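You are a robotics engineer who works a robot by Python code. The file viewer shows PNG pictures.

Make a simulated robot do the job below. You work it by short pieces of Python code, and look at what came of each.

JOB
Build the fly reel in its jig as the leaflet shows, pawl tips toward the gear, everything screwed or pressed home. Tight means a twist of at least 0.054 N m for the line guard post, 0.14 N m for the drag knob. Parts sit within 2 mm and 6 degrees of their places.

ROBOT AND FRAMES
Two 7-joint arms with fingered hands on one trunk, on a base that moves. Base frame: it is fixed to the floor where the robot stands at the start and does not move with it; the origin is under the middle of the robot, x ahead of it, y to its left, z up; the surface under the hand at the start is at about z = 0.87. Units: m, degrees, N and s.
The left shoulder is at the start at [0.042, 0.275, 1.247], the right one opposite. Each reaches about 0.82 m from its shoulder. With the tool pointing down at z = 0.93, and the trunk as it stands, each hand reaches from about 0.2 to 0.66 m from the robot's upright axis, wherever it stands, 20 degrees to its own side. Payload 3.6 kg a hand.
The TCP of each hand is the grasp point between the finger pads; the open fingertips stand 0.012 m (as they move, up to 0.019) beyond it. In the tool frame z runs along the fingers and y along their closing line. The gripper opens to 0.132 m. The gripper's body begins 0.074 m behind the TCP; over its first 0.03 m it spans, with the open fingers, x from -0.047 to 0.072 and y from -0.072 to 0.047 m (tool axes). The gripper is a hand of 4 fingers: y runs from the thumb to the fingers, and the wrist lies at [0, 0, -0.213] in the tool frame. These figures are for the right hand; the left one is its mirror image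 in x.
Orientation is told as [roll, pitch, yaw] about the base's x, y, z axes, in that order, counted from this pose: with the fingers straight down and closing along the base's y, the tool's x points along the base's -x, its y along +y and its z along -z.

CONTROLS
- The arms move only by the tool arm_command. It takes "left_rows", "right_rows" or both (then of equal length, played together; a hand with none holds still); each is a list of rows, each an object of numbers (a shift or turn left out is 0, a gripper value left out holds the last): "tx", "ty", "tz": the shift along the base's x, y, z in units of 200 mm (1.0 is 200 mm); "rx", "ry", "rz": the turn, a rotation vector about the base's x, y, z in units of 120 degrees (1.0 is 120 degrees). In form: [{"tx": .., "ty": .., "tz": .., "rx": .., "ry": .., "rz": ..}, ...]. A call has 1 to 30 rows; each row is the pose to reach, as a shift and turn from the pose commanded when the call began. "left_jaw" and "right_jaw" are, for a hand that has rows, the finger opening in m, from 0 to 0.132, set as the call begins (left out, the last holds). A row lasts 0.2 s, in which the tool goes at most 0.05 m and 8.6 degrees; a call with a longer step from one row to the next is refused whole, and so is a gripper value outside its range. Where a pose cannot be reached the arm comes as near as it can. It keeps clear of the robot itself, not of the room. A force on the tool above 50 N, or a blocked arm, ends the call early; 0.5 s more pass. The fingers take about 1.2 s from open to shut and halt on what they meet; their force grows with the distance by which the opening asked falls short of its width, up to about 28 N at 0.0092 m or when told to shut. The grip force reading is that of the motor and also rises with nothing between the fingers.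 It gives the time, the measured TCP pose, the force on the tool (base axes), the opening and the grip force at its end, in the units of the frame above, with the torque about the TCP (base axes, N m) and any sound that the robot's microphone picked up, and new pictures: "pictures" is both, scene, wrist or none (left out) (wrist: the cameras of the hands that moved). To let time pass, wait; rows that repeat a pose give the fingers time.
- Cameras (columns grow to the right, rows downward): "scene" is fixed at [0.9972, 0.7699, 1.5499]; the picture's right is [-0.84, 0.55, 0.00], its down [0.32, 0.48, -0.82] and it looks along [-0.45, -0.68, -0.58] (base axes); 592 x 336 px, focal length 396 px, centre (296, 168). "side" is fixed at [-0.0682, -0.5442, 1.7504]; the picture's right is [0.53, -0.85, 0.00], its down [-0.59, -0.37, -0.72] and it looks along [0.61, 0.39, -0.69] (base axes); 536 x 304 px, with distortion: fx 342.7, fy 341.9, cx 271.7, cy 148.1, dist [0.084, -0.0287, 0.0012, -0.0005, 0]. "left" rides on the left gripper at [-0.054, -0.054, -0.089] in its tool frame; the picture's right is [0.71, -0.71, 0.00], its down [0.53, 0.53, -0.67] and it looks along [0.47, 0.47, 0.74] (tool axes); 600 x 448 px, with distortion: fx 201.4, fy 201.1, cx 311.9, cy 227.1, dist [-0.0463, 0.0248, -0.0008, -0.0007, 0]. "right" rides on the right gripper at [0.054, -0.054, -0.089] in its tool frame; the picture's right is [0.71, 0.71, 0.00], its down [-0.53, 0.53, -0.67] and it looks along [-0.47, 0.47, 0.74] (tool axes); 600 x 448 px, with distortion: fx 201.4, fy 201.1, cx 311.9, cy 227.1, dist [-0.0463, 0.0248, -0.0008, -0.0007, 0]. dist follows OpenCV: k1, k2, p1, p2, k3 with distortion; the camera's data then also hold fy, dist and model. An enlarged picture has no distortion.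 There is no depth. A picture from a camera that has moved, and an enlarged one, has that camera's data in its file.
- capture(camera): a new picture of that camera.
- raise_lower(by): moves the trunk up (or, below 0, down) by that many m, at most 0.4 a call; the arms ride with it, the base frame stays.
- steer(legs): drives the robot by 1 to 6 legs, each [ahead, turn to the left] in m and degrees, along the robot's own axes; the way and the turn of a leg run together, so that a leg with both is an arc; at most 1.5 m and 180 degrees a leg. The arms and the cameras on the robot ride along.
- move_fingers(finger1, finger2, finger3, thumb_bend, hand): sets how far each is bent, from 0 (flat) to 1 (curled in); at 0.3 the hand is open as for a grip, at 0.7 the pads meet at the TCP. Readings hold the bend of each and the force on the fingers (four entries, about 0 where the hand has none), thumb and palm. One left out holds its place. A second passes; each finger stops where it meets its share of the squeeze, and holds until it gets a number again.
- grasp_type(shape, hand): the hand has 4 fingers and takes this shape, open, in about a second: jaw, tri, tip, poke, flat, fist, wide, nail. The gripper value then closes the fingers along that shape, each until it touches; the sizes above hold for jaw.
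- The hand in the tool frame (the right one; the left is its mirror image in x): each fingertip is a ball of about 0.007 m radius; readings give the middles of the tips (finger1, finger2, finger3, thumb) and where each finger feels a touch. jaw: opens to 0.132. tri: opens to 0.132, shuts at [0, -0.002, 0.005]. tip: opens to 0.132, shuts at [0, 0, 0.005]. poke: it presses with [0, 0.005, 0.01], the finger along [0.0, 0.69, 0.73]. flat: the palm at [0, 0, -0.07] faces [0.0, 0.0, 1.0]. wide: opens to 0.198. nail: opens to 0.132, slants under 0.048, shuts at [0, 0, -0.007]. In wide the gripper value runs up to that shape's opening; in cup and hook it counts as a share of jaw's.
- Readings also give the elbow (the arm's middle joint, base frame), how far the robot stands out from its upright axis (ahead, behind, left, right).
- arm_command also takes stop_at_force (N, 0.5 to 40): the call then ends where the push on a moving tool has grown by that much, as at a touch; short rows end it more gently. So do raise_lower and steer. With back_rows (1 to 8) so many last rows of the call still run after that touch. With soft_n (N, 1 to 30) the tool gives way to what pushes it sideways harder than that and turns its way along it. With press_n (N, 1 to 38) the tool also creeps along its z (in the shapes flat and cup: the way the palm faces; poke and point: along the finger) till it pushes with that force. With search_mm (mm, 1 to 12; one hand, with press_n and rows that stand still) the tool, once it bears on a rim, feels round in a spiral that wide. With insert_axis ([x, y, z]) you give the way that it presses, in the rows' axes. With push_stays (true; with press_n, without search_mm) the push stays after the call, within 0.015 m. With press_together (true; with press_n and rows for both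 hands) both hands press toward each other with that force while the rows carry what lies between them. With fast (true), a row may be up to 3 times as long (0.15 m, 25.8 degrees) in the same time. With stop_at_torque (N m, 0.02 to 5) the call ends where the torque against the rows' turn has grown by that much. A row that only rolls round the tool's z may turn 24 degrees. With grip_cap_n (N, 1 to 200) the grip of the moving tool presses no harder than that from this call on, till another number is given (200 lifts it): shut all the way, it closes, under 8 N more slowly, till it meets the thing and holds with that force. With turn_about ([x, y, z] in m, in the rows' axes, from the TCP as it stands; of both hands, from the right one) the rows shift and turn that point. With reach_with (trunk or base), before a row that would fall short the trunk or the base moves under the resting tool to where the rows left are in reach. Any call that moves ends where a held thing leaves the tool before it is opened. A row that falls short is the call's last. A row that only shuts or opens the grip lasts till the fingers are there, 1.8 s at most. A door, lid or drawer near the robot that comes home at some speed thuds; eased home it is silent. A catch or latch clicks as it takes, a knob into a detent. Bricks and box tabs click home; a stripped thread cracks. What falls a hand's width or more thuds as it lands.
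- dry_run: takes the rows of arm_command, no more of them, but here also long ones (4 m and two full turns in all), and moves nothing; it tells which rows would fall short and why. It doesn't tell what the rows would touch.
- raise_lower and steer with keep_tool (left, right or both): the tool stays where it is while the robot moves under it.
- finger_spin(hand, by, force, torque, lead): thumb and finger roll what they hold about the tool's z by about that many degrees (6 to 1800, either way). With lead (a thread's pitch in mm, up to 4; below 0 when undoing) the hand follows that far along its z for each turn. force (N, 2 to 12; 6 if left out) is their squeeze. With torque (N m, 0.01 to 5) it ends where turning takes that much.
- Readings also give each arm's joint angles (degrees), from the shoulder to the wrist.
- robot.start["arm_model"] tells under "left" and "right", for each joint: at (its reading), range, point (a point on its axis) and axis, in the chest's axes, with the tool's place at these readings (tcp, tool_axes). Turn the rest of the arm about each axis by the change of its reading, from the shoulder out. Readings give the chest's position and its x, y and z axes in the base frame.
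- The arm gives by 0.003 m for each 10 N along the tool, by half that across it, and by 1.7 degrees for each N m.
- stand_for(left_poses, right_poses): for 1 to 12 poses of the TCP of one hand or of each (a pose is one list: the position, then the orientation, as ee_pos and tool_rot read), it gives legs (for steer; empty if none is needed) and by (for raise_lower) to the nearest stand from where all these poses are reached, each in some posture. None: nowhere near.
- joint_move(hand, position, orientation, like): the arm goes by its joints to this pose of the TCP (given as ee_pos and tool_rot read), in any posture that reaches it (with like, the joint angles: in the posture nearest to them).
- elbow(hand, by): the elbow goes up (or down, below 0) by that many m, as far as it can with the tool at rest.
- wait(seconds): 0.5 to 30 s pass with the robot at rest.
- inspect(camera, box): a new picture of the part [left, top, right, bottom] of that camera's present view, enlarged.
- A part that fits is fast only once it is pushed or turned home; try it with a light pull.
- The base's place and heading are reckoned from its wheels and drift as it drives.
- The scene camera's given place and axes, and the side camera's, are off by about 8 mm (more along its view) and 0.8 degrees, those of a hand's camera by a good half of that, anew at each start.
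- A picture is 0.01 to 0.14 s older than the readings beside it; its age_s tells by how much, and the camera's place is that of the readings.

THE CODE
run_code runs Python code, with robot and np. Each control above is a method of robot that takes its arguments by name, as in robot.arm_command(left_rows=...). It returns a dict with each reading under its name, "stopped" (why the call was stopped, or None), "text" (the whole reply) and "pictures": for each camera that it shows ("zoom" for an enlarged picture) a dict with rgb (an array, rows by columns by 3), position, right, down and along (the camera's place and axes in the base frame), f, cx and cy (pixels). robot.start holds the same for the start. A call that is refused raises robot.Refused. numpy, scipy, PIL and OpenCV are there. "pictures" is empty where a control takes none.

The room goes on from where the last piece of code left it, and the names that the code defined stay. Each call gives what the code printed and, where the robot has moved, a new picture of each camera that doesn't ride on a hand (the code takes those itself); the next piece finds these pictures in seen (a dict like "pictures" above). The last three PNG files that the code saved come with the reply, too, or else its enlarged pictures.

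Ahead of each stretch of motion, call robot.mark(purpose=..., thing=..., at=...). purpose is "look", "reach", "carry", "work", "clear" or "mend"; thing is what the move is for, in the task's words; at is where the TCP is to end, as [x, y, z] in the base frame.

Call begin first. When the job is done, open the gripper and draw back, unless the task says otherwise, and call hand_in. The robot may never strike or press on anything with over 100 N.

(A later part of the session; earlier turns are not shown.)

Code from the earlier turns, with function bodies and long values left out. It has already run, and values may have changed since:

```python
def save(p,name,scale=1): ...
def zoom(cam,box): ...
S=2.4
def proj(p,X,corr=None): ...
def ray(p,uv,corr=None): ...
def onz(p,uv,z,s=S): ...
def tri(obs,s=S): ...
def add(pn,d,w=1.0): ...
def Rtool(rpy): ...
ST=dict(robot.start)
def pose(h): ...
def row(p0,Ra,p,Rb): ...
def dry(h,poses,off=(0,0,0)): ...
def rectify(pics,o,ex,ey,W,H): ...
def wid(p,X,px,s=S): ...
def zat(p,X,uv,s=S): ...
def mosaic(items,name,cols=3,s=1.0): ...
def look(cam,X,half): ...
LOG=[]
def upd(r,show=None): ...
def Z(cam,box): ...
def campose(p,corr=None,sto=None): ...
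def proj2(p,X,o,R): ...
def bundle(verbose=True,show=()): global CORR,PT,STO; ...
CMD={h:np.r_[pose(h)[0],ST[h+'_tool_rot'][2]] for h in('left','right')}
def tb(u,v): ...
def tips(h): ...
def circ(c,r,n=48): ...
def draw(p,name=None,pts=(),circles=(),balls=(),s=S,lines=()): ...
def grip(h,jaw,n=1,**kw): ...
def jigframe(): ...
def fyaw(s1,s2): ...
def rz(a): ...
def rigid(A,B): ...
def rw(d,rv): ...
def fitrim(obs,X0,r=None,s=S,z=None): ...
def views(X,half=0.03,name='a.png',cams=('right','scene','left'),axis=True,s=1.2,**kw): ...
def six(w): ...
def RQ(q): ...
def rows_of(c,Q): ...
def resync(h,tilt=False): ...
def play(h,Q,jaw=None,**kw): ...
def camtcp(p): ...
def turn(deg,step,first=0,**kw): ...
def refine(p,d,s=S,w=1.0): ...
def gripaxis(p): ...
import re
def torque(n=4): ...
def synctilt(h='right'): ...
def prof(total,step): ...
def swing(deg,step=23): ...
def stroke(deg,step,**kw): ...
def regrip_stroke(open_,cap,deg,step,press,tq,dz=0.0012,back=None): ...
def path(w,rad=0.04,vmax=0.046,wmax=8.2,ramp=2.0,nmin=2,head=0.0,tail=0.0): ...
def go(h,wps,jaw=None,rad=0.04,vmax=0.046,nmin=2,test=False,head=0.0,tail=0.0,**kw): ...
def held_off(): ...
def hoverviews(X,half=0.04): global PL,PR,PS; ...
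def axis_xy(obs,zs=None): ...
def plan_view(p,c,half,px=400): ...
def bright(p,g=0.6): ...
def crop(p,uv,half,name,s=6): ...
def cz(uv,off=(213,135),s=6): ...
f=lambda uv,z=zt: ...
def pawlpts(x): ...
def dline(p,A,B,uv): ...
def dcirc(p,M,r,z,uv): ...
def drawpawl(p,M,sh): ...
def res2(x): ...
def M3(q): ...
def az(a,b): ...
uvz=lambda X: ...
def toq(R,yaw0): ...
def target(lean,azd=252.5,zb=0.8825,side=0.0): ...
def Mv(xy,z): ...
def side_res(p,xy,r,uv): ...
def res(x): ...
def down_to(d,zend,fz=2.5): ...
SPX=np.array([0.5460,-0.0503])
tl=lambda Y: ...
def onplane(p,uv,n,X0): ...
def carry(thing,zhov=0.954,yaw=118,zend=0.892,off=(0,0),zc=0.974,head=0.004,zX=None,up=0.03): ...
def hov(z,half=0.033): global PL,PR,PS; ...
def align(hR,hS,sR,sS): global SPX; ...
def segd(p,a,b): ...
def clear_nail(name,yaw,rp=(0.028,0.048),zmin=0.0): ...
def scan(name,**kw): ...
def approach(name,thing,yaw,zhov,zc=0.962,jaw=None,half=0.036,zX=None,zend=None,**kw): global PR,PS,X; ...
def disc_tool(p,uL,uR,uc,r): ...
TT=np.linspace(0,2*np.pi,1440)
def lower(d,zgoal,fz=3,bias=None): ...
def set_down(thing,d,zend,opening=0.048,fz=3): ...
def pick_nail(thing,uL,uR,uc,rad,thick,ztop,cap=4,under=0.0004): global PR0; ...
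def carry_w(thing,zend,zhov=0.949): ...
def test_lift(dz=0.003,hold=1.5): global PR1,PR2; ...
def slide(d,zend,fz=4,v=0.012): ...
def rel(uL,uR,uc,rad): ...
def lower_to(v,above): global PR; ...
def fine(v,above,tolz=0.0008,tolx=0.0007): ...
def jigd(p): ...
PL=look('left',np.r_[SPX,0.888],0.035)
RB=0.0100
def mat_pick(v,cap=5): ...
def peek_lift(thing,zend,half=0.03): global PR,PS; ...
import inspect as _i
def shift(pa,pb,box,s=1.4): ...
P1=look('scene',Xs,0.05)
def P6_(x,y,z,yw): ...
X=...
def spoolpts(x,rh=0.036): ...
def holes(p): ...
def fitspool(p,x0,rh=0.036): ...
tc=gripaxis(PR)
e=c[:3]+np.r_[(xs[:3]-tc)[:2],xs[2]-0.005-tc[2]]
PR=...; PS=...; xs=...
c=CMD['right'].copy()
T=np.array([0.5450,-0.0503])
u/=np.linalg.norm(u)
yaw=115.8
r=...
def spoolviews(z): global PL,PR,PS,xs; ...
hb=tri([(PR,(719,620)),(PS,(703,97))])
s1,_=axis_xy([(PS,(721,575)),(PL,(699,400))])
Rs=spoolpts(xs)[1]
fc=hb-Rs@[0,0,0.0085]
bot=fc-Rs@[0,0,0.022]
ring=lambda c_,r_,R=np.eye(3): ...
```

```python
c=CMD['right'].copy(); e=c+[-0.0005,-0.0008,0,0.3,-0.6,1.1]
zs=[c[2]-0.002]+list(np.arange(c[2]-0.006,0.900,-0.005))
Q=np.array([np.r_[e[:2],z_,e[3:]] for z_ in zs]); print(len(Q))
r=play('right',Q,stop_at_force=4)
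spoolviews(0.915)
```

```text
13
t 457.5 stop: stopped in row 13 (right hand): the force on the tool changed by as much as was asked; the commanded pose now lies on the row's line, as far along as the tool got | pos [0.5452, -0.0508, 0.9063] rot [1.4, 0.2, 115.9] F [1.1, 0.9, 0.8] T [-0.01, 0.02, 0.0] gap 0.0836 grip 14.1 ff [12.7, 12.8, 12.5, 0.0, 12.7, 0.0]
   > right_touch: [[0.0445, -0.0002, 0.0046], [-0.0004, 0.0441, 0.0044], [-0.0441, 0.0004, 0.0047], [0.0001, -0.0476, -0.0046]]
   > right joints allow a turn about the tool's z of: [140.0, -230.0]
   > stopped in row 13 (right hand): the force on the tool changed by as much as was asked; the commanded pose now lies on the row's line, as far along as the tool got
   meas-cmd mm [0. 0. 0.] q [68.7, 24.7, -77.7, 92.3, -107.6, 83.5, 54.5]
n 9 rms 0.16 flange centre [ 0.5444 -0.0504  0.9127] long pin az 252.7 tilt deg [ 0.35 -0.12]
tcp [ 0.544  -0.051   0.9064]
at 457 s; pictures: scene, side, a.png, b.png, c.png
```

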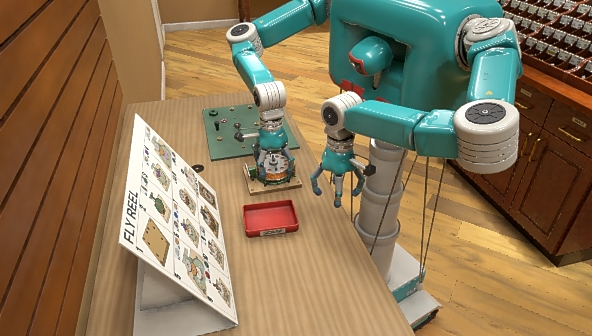

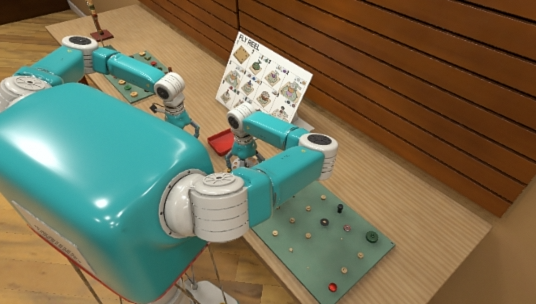

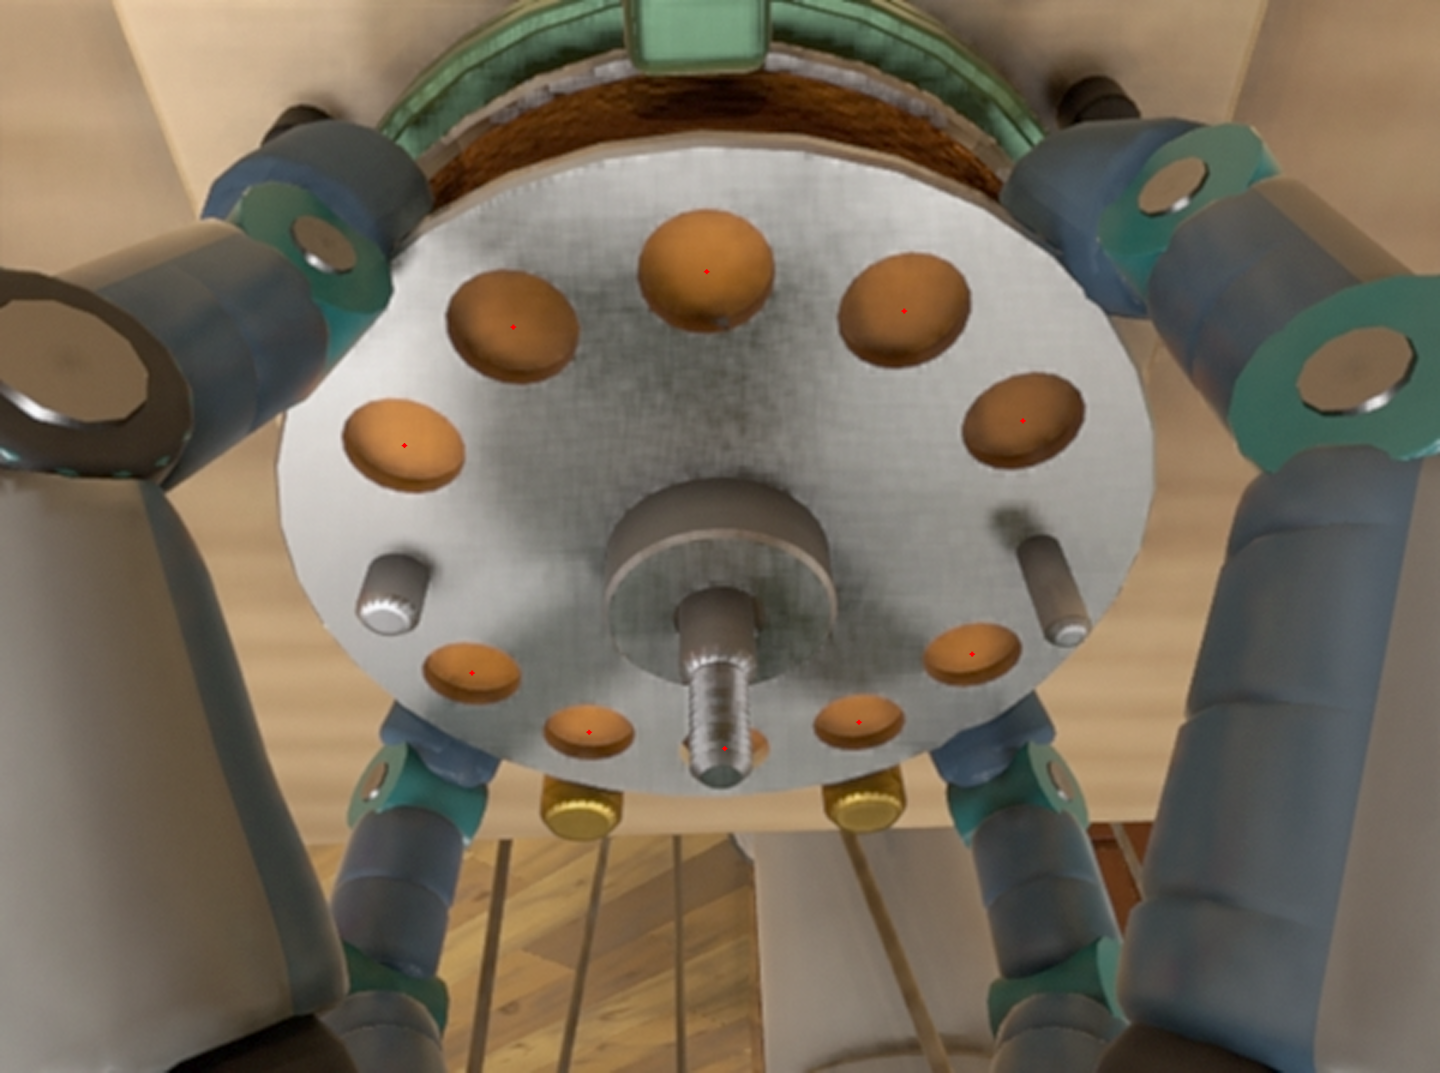

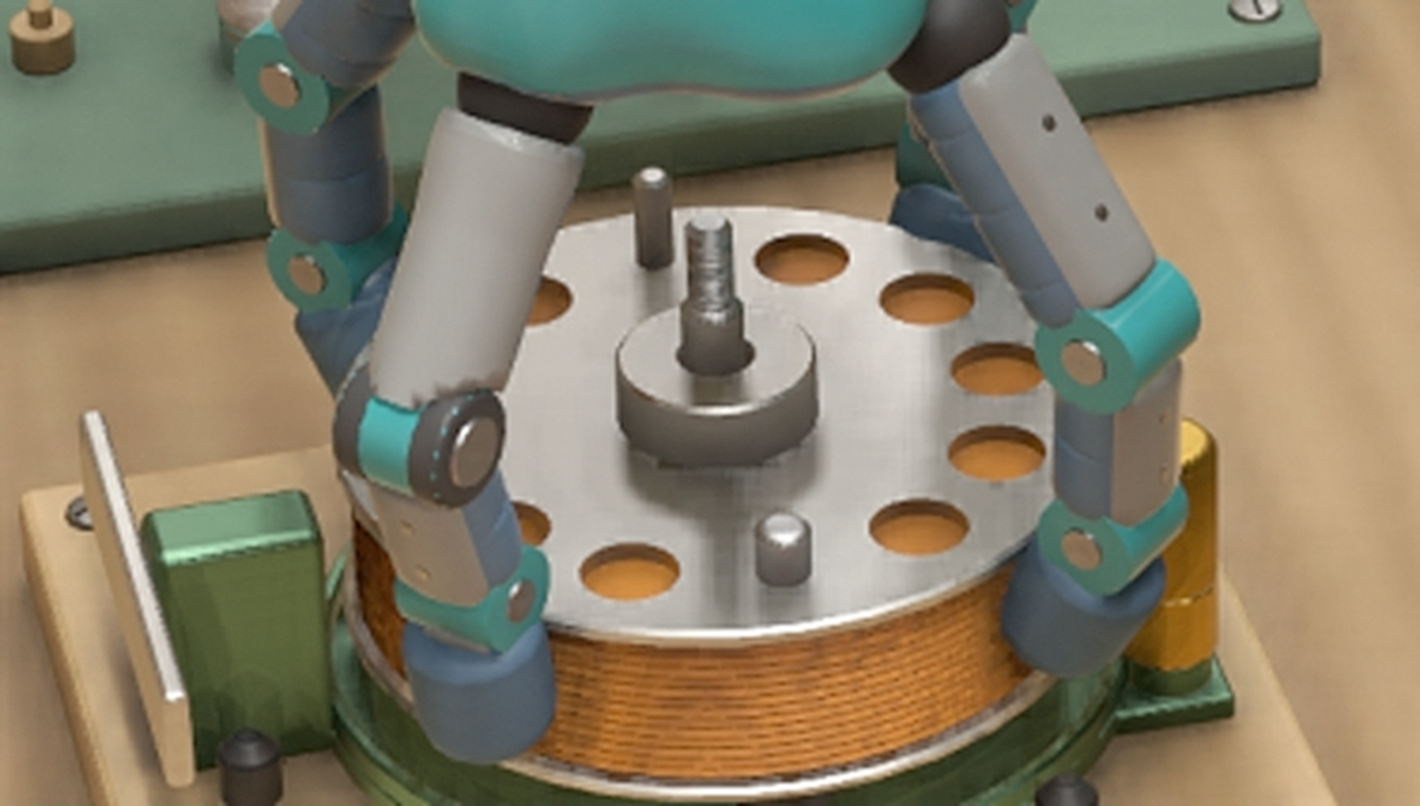

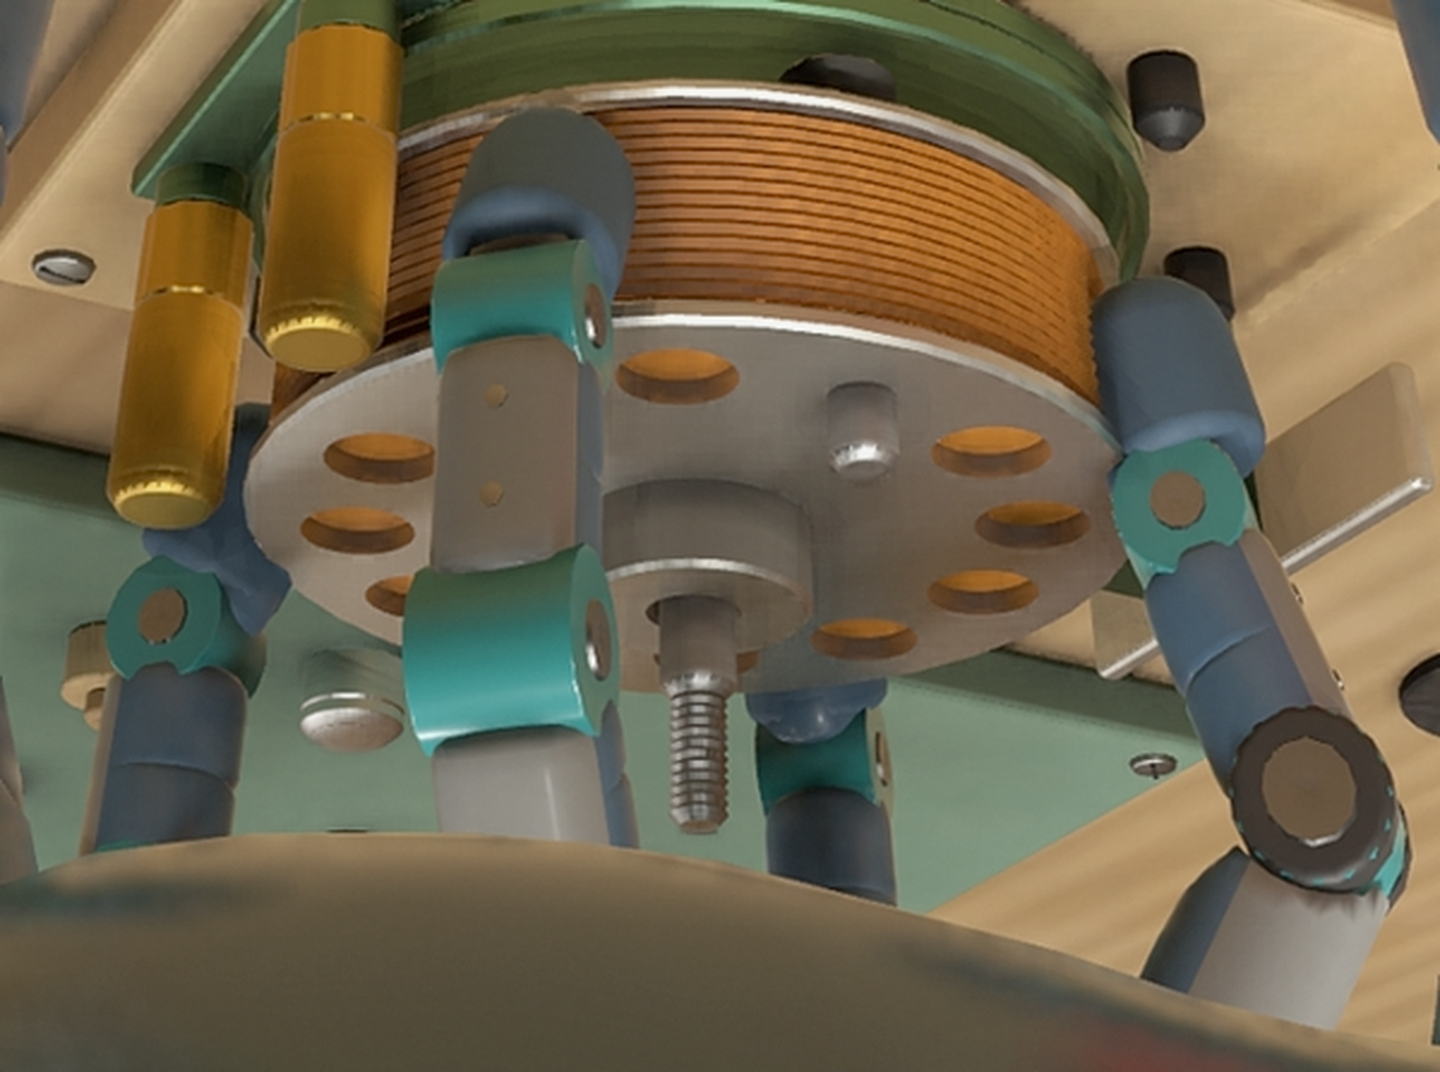

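```python
scan('bear2',rp=(0.014,0.048)); scan('black',rp=(0.018,0.050))
robot.mark(purpose='clear',thing='spool',at=[SPX[0],SPX[1],0.965])
r=grip('right',0.112,grip_cap_n=200)
c=CMD['right'].copy()
r=go('right',[[c[0],c[1],0.966,c[3],0,0]],head=0.006)
r=upd(robot.grasp_type(shape='nail',hand='right'),'right')
PS=look('scene',np.r_[SPX,0.915],0.05); PL=look('left',np.r_[SPX,0.905],0.06); PR=look('right',np.r_[SPX,0.913],0.07)
xs=fitspool(PR,xs)
draw(bright(PR,0.8),'a.png',pts=list(spoolpts(xs)[0])); save(bright(PS,0.8),'b.png',S); save(bright(PL,0.8),'c.png',S)
```

```text
bear2 30:-1 36:-7 42:-14 48:-14 54:-8 60:-2 66:5 72:2 78:-2 84:-9 90:-17 96:-24 102:-19 108:-15 114:-12 120:-6 126:-7 132:-13 138:-14 144:-8 150:-2 156:5 162:10 168:6 174:3 180:0 186:-1 192:-1 198:-2 204:-1
black 30:-13 36:-3 42:7 48:11 54:4 60:-2 66:-8 72:-11 78:-8 84:-2 90:4 96:-2 102:-8 108:-12 114:-11 120:-12 126:-2 132:7 138:11 144:4 150:-3 156:-10 162:-17 168:-10 174:-3 180:4 186:3 192:0 198:-1 204:-10
t 459.0 stop: None | pos [0.5438, -0.0516, 0.9065] rot [1.4, 0.2, 115.9] F [-0.1, 0.5, -0.2] T [-0.03, -0.01, 0.0] gap 0.1108 grip 0.0 ff [0.0, 0.0, 0.1, 0.1, 0.0, 0.1]
   > left_mean force: [0.09, -0.14, -0.13]
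   > right_mean force: [0.13, -0.18, 0.83]
   > right joints allow a turn about the tool's z of: [140.0, -230.0]
   tips mm [[62.2, 0.1, 5.2], [0.0, 63.4, 4.9], [-61.0, 0.1, 4.9], [-0.3, -63.1, 4.6]]
t 460.3 stop: None | pos [0.5466, -0.0512, 0.9644] rot [0.2, 0.1, 116.1] F [0.8, -0.1, 0.6] T [0.01, -0.03, 0.01] gap 0.1108 grip 0.0 ff [0.1, 0.0, 0.0, 0.0, 0.0, 0.0]
   > right joints allow a turn about the tool's z of: [120.0, -230.0]
   meas-cmd mm [ 1.4 -0.4 -1.6] q [73.0, 27.7, -73.8, 97.8, -103.5, 87.8, 57.0]
t 461.2 stop: None | pos [0.5462, -0.0514, 0.9644] rot [0.2, 0.1, 116.1] F [-0.1, 0.7, 0.0] T [0.01, -0.01, 0.02] gap 0.132 grip 0.1 ff [0.0, 0.0, 0.1, 0.1, 0.0, 0.0]
n 10 rms 0.1 flange centre [ 0.5458 -0.0512  0.9129] long pin az 252.7 tilt deg [0.15 0.18]
at 461 s; pictures: scene, side, a.png, b.png, c.png
```

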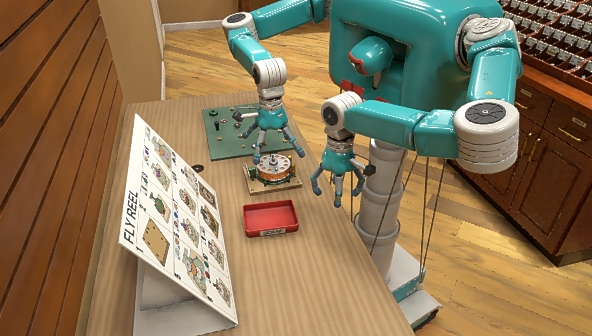

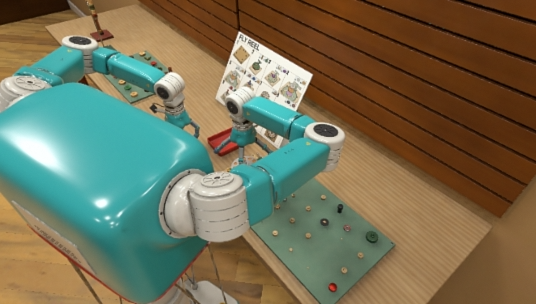

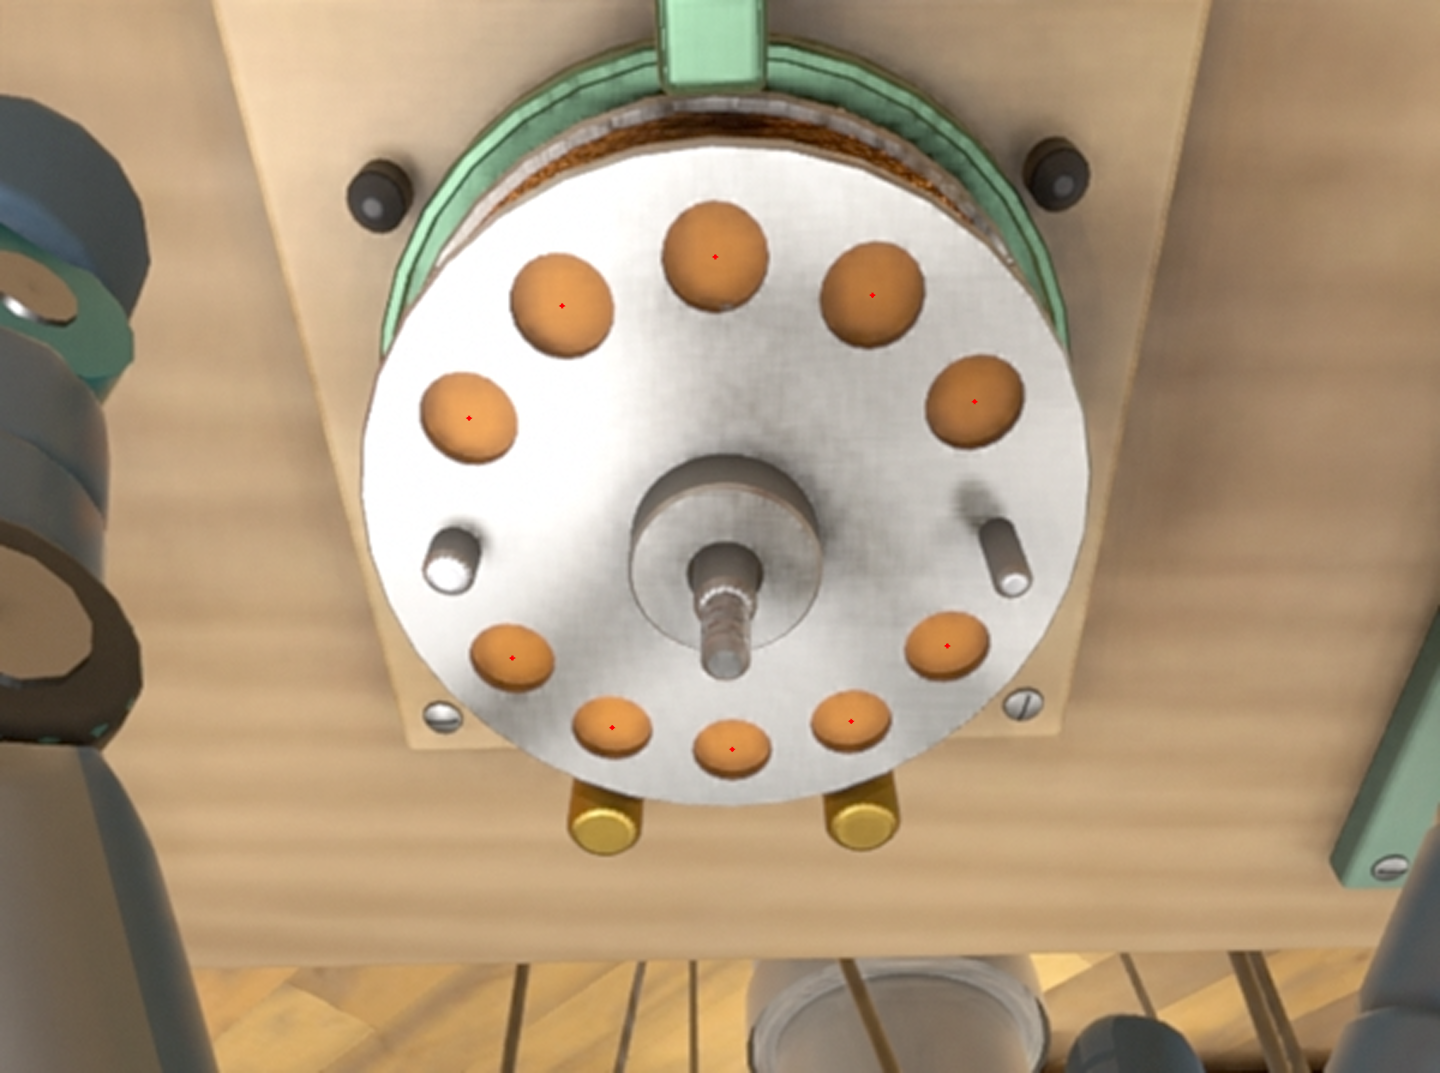

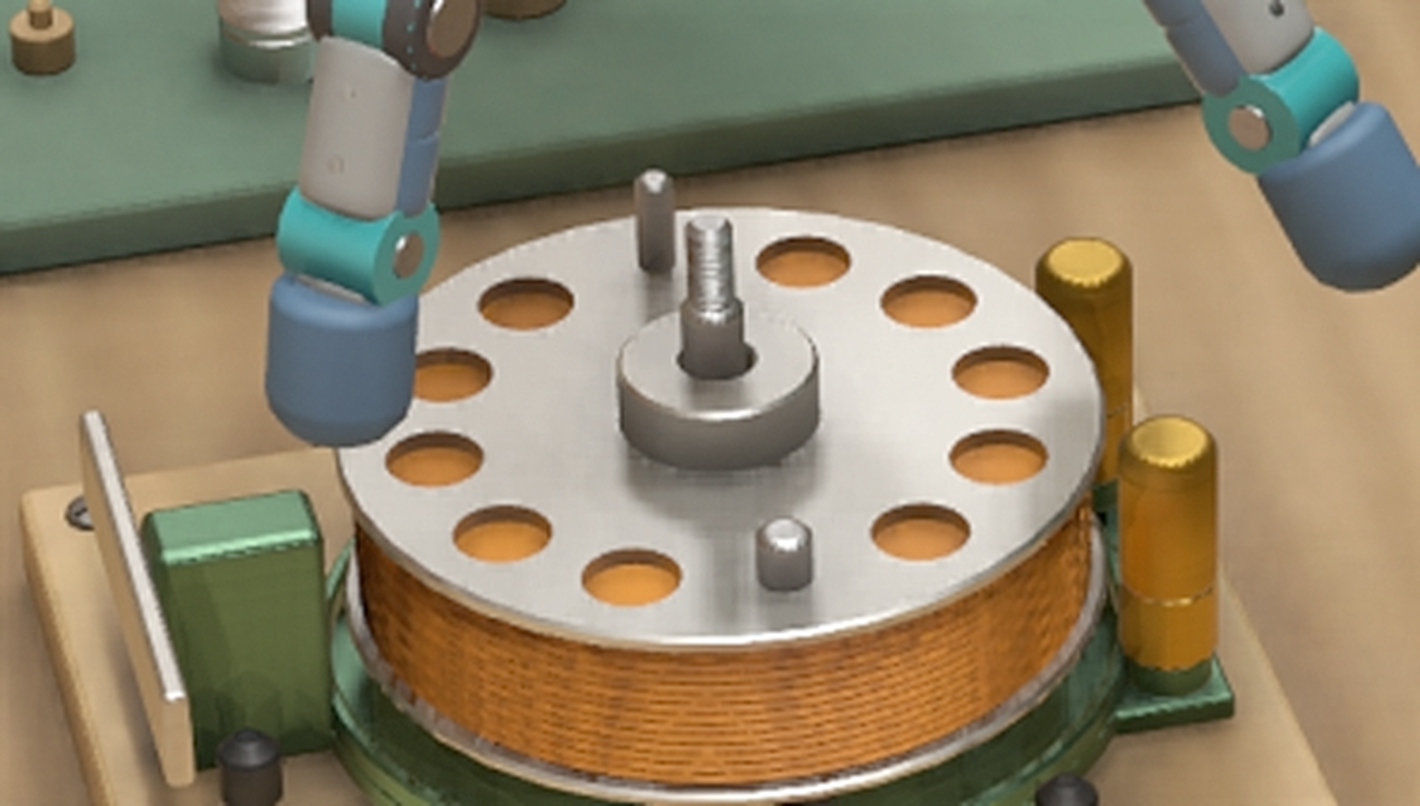

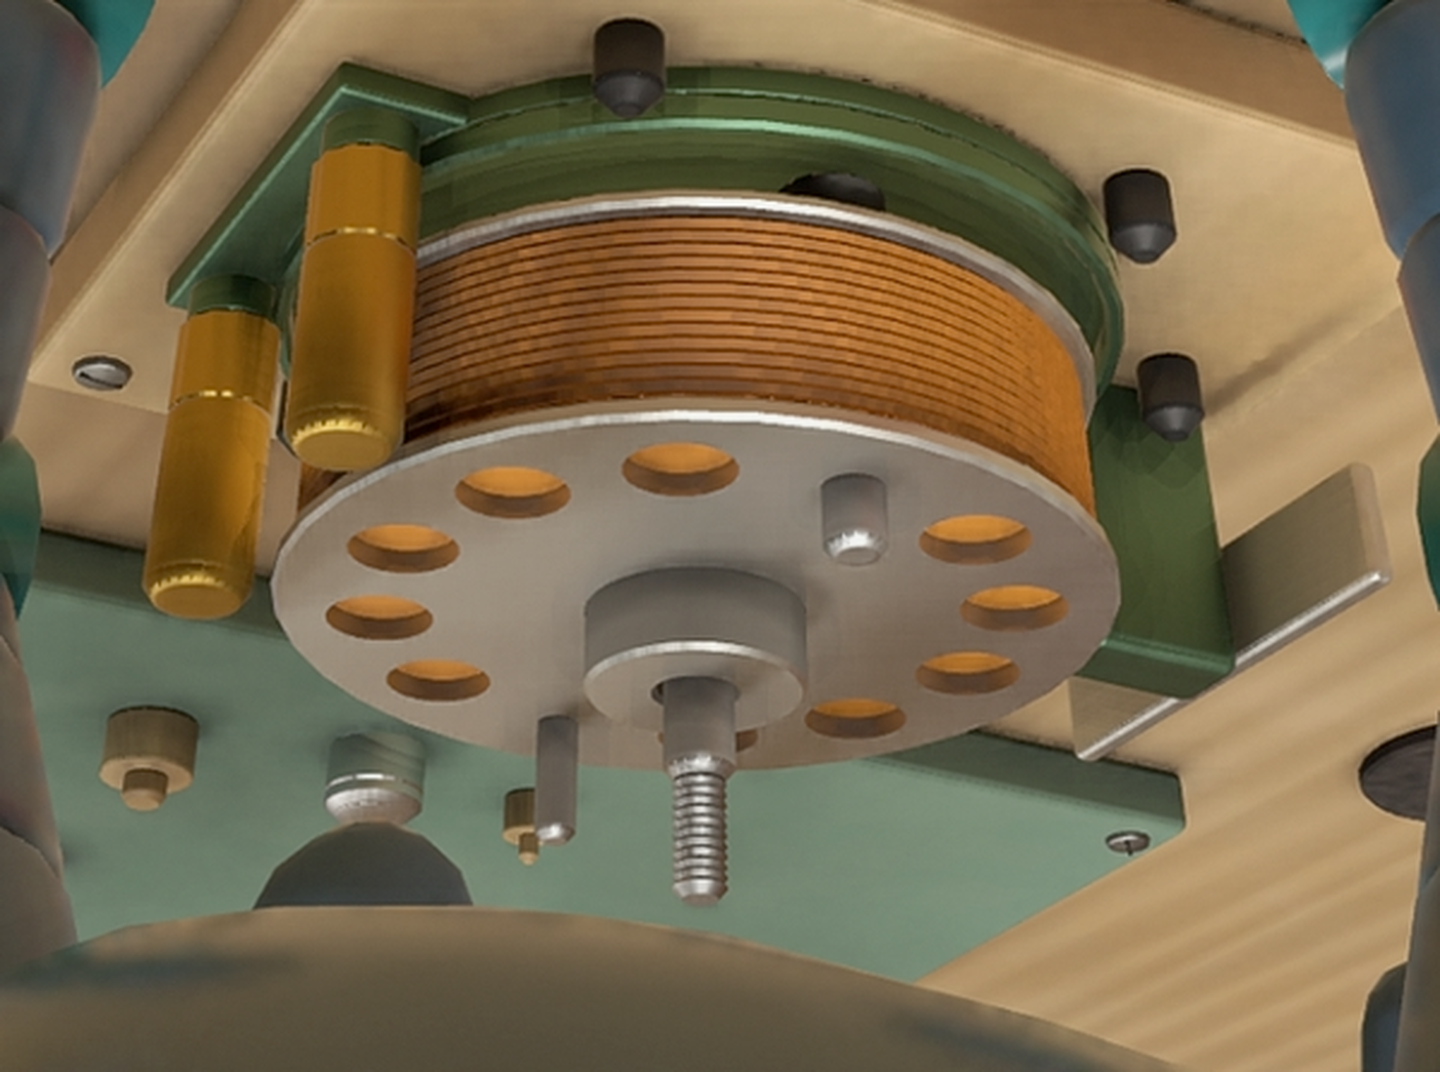

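```python
SPX=np.array([0.5450,-0.0508])
X=PT['bear2'].copy(); print(X)
robot.mark(purpose='reach',thing='bearing',at=[X[0],X[1],0.870])
c=CMD['right'].copy(); u=X[:2]-c[:2]; u/=np.linalg.norm(u); yaw=163
r=go('right',[[*(c[:2]+u*0.10),0.968,c[3]+10],[*(X[:2]-u*0.012),0.94,yaw],[X[0],X[1],0.90,yaw],[X[0],X[1],0.881,yaw]],rad=0.025,tail=0.003,jaw=0.030,grip_cap_n=200)
print(r['right_fingertips'])
PR=look('right',X,0.036); PS=look('scene',X,0.03)
save(bright(PR,0.8),'a.png',S); save(bright(PS,0.8),'b.png',S)
```

```text
[ 0.5302 -0.4282  0.8747]
t 464.3 stop: None | pos [0.5302, -0.4276, 0.8801] rot [0.1, 0.4, 162.8] F [-0.8, 0.2, 0.0] T [-0.01, 0.01, -0.02] gap 0.0297 grip 0.0 ff [0.0, 0.0, 0.0, 0.0, 0.0, 0.0]
   > right joints allow a turn about the tool's z of: [210.0, -140.0]
   meas-cmd mm [-0.   0.6 -0.9] q [51.0, 79.0, -77.8, 104.4, -100.3, 61.2, -33.8]
[[0.095, 0.0, -0.0075], [-0.0002, 0.0217, -0.0072], [-0.0967, 0.0002, -0.0104], [0.0001, -0.0222, -0.0074]]
at 464 s; pictures: scene, side, a.png, b.png
```

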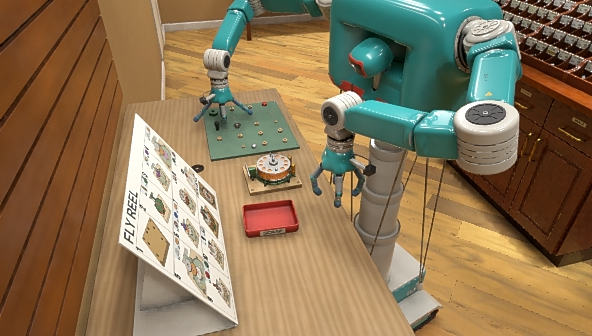

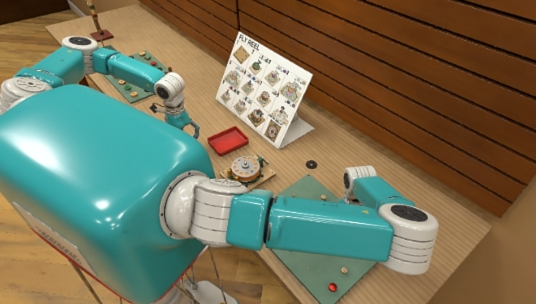

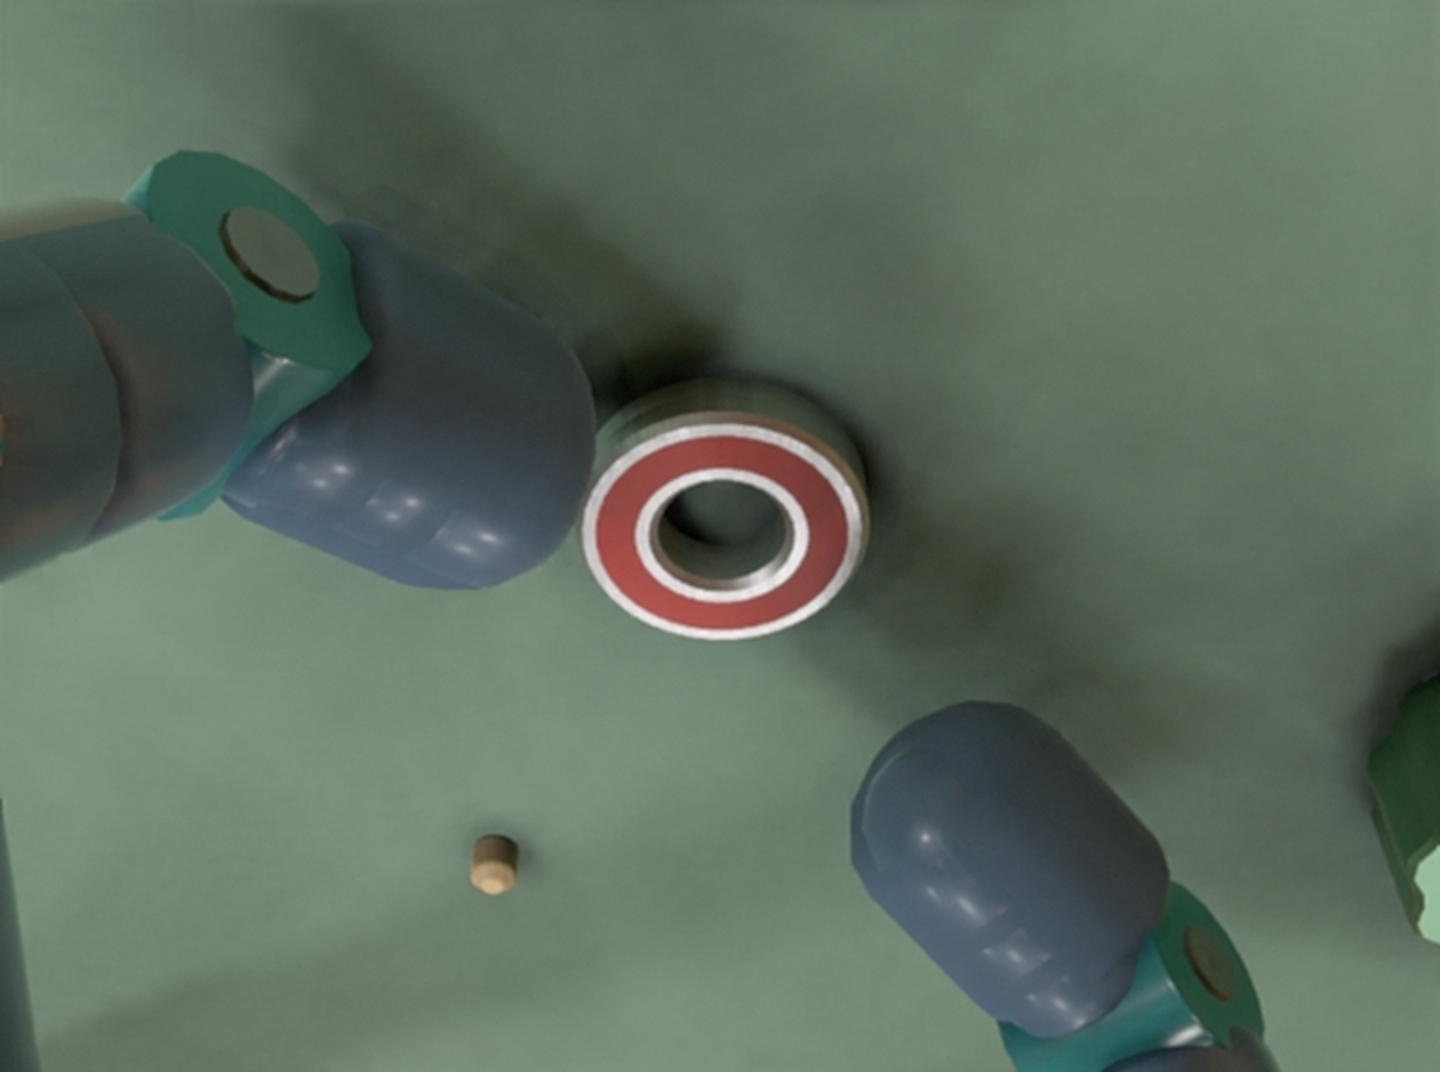

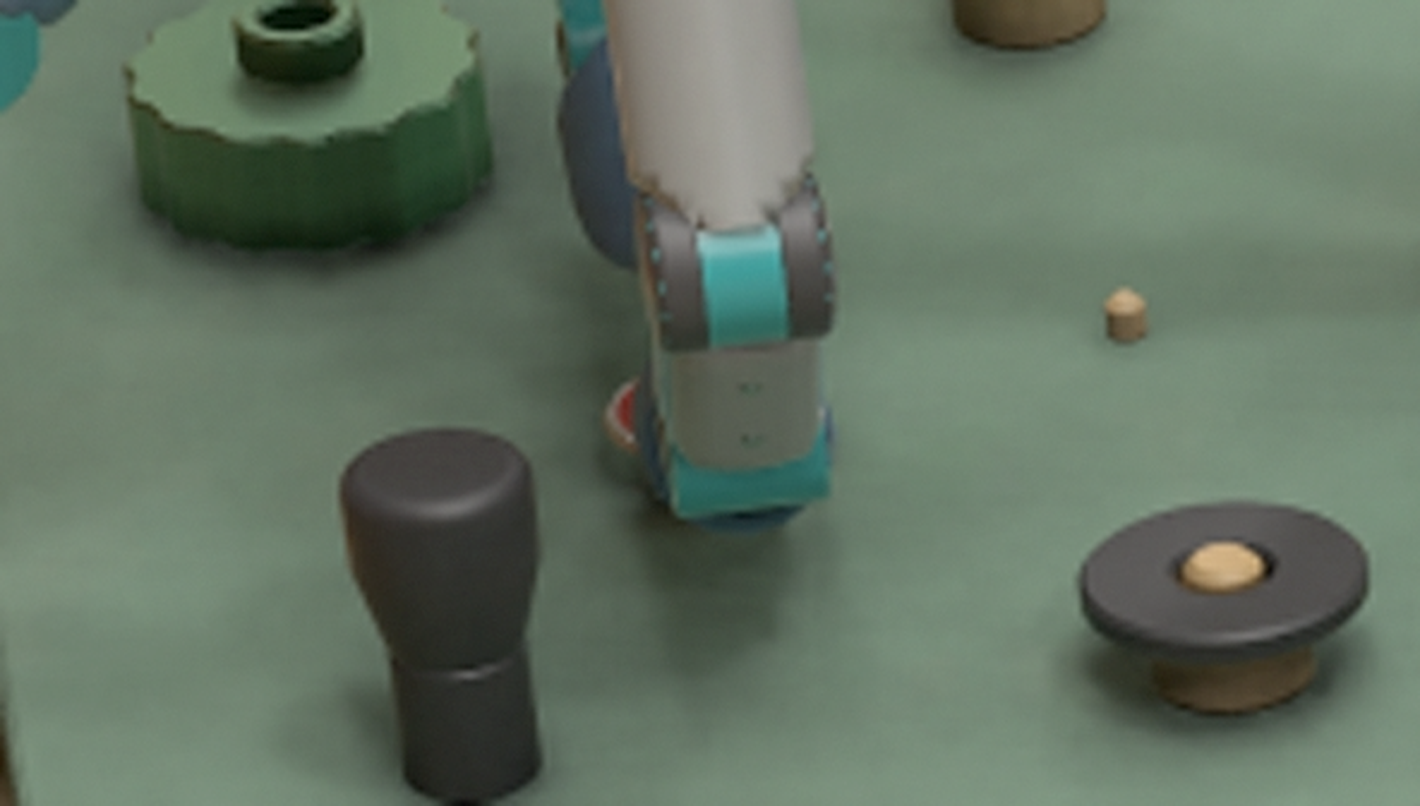

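```python
v=rel(573,871,(722,537),RB)
q=onz(PR,(722,537),0.8750); v2=q-gripaxis(PR); print(q,v2*1000,(v2@pose('right')[1]*1000).round(2))
v=(v+v2)/2
r=lower_to(v,0.0038)
```

```text
top centre in tool mm [-0.06 -1.66  4.37] base [ 0.46  1.59 -4.37] disc [ 0.5313 -0.4278  0.8761]
[ 0.5305 -0.4282  0.875 ] [-0.356   1.1607 -5.4839] [-0.72 -1.01  5.48]
t 465.5 stop: None | pos [0.5305, -0.4276, 0.8704] rot [0.1, 0.4, 162.8] F [0.5, 0.0, -0.3] T [0.0, 0.06, -0.01] gap 0.0297 grip 0.1 ff [0.0, 0.0, 0.0, 0.1, 0.0, 0.0]
   > right joints allow a turn about the tool's z of: [210.0, -140.0]
   meas-cmd mm [ 0.2 -0.8 -1.9] q [50.4, 78.1, -78.1, 103.9, -101.2, 60.6, -33.3]
at 465 s; pictures: scene, side, a.png
```

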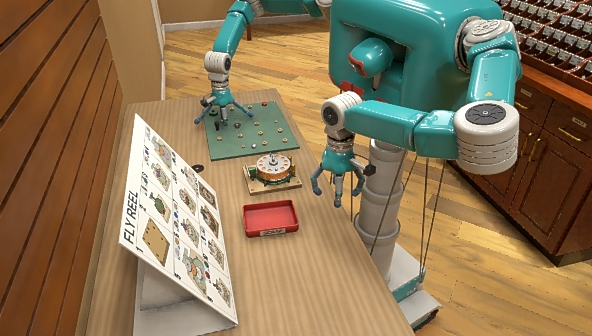

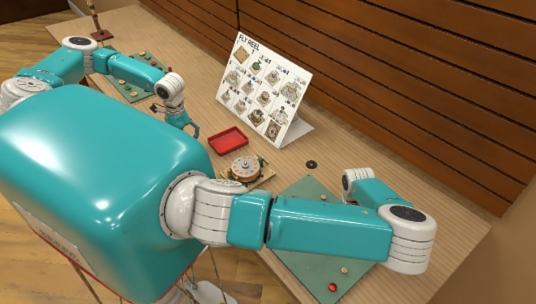

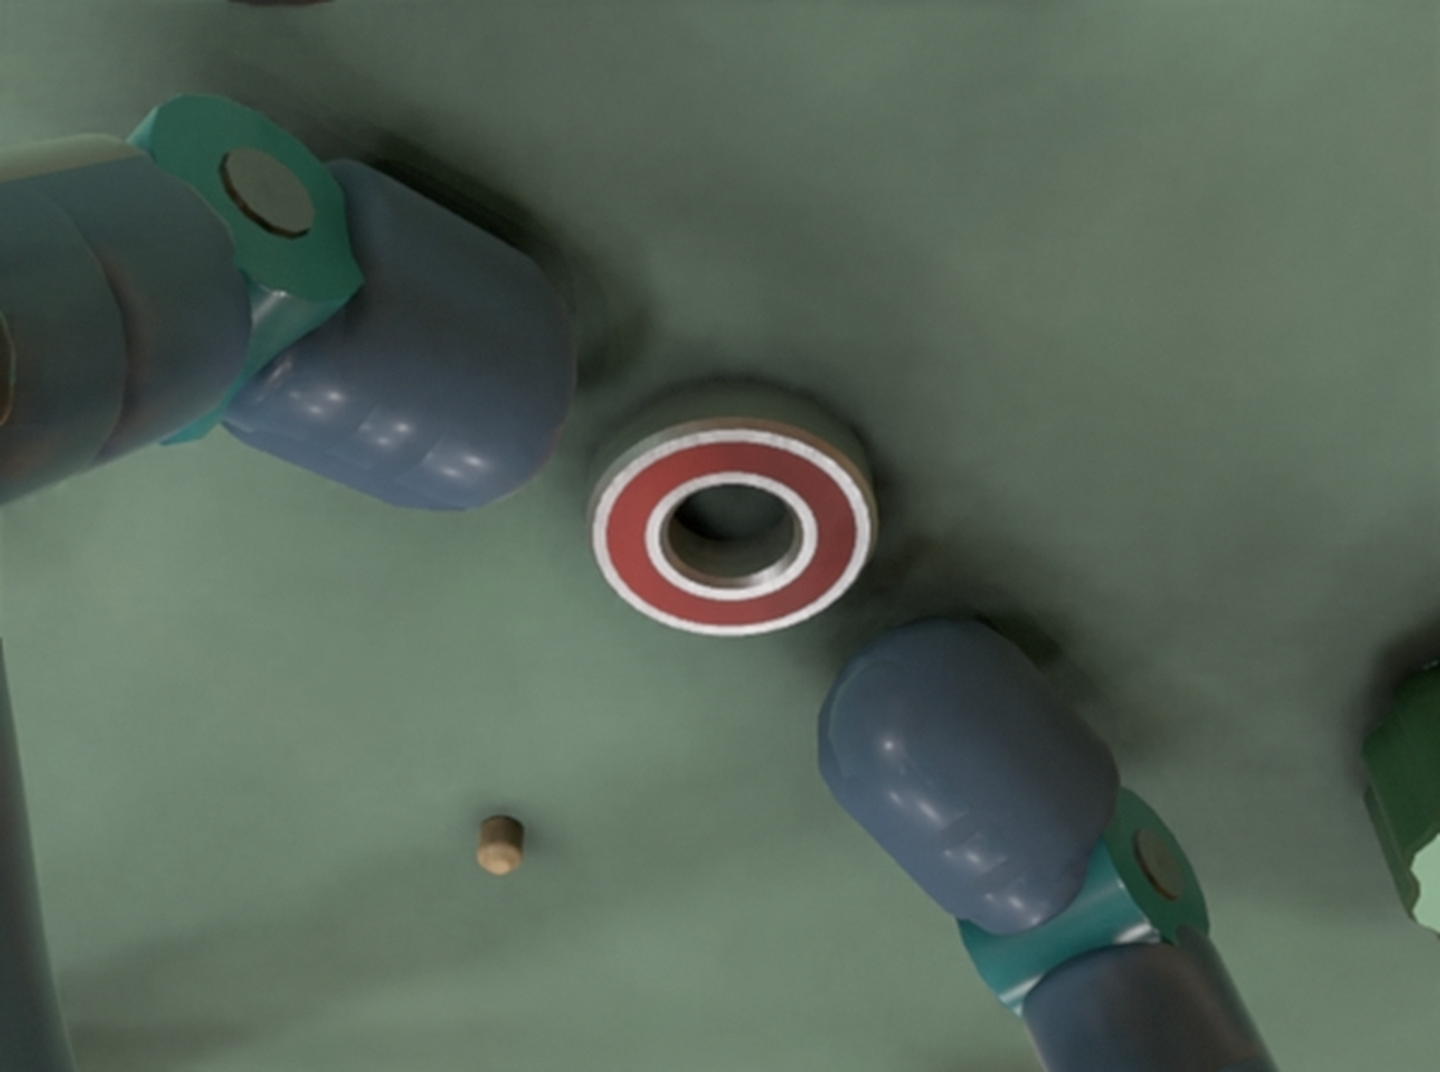

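```python
v=rel(585,878,(731,537),RB)
q=onz(PR,(731,537),0.8750); v2=q-gripaxis(PR); print(q,v2*1000,(v2@pose('right')[1]*1000).round(2))
print('first bearing when gripped:',(lambda p:((onz(p,np.array([399,319])*S/1.4,0.875)-gripaxis(p))@p['tool'][1]*1000).round(2) if 'tool' in p else None)(P1) if P1['cam']=='right' else '')
for l in LOG[-40:]:
    m=re.search(r'time: ([\d.]+)',l)
    if m and 420<float(m.group(1))<431: print(m.group(1),re.search(r'right_ee_pos: (.*)',l).group(1),re.search(r'right_finger forces: (.*)',l).group(1),re.search(r'right_finger_gap: (.*)',l).group(1),re.search(r'right_contact_force: (.*)',l).group(1))
```

```text
top centre in tool mm [ 0.88  0.81 -2.47] base [ 0.59 -1.03  2.48] disc [ 0.5305 -0.429   0.8746]
[ 0.5308 -0.4288  0.875 ] [ 0.8625 -0.8707  2.8259] [ 1.1   0.58 -2.82]
first bearing when gripped: 
420.4 [0.3762, -0.3427, 0.8694] [0.4, 1.2, 0.1, 0.0, 2.8, 0.0] 0.0306 [-0.5, -1.6, 4.7]
421.1 [0.3738, -0.3425, 0.8691] [0.3, 1.5, 0.0, 0.1, 1.7, 0.0] 0.0206 [0.1, -0.7, 2.9]
422.4 [0.3755, -0.342, 0.8896] [0.0, 2.1, 0.0, 0.0, 2.1, 0.0] 0.0162 [-0.1, 0.5, 0.1]
424.0 [0.3748, -0.3429, 0.8754] [0.0, 4.1, 1.8, 0.0, 4.2, 0.0] 0.0143 [0.4, 1.1, 1.6]
425.3 [0.3754, -0.343, 0.8756] [0.0, 0.0, 0.1, 0.0, 0.0, 0.0] 0.0265 [-0.3, -0.6, 0.2]
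426.3 [0.3747, -0.3412, 0.8708] [0.1, 0.0, 0.1, 0.0, 0.0, 0.0] 0.027 [-0.1, -0.5, -0.4]
427.6 [0.3754, -0.3399, 0.869] [0.0, 3.0, 0.0, 0.0, 3.0, 0.0] 0.0274 [1.1, -0.9, 5.7]
428.5 [0.3746, -0.3407, 0.8693] [0.0, 1.6, 0.0, 0.0, 1.5, 0.0] 0.0262 [0.2, 0.1, 3.2]
429.2 [0.3758, -0.3409, 0.8696] [0.0, 3.6, 0.0, 0.1, 2.4, 0.0] 0.0137 [-1.0, -0.6, 1.9]
430.4 [0.376, -0.3406, 0.8903] [0.0, 2.6, 0.1, 0.0, 2.7, 0.0] 0.0143 [0.2, -0.4, 0.4]
430.9 [0.376, -0.3406, 0.8901] [0.1, 2.7, 0.0, 0.1, 2.8, 0.0] 0.0137 [0.0, -0.3, 0.3]
at 465 s; pictures: none, as the robot has not moved
```

```python
Ra=pose('right')[1]; d=Ra@np.array([0.0012,0.0005,0]); c=CMD['right'].copy(); c[:2]+=d[:2]; c[2]-=0.001
r=play('right',np.array([c,c,c,c,c]),press_n=3)
if r['right_finger forces'][1]+r['right_finger forces'][4]<1.5:
    r=upd(robot.arm_command(right_rows=[{'tx':0.0}]*3,press_n=3),'right'); resync('right')
PR=look('right',X,0.036); tc=gripaxis(PR); Ra=pose('right')[1]
draw(bright(PR,0.8),'a.png',pts=[tc+[0,0,0.0053]],circles=[(tc+[0,0,0.0053],0.0084)])
```

```text
t 466.7 stop: None | pos [0.5306, -0.4274, 0.8689] rot [0.1, 0.5, 162.7] F [-0.6, -0.1, 4.0] T [0.0, 0.0, -0.01] gap 0.0306 grip 0.0 ff [0.0, 1.8, 0.0, 0.0, 2.0, 0.0]
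   > left_mean force: [0.05, -0.02, -0.04]
   > right_mean force: [-0.28, -0.16, 2.54]
   > right_touch: [-, [-0.0009, 0.018, -0.0008], -, [0.0008, -0.021, -0.0012]]
   > right joints allow a turn about the tool's z of: [210.0, -140.0]
   meas-cmd mm [0. 0. 0.] q [50.2, 77.8, -78.1, 103.1, -101.3, 60.3, -33.7]
at 467 s; pictures: scene, side, a.png
```

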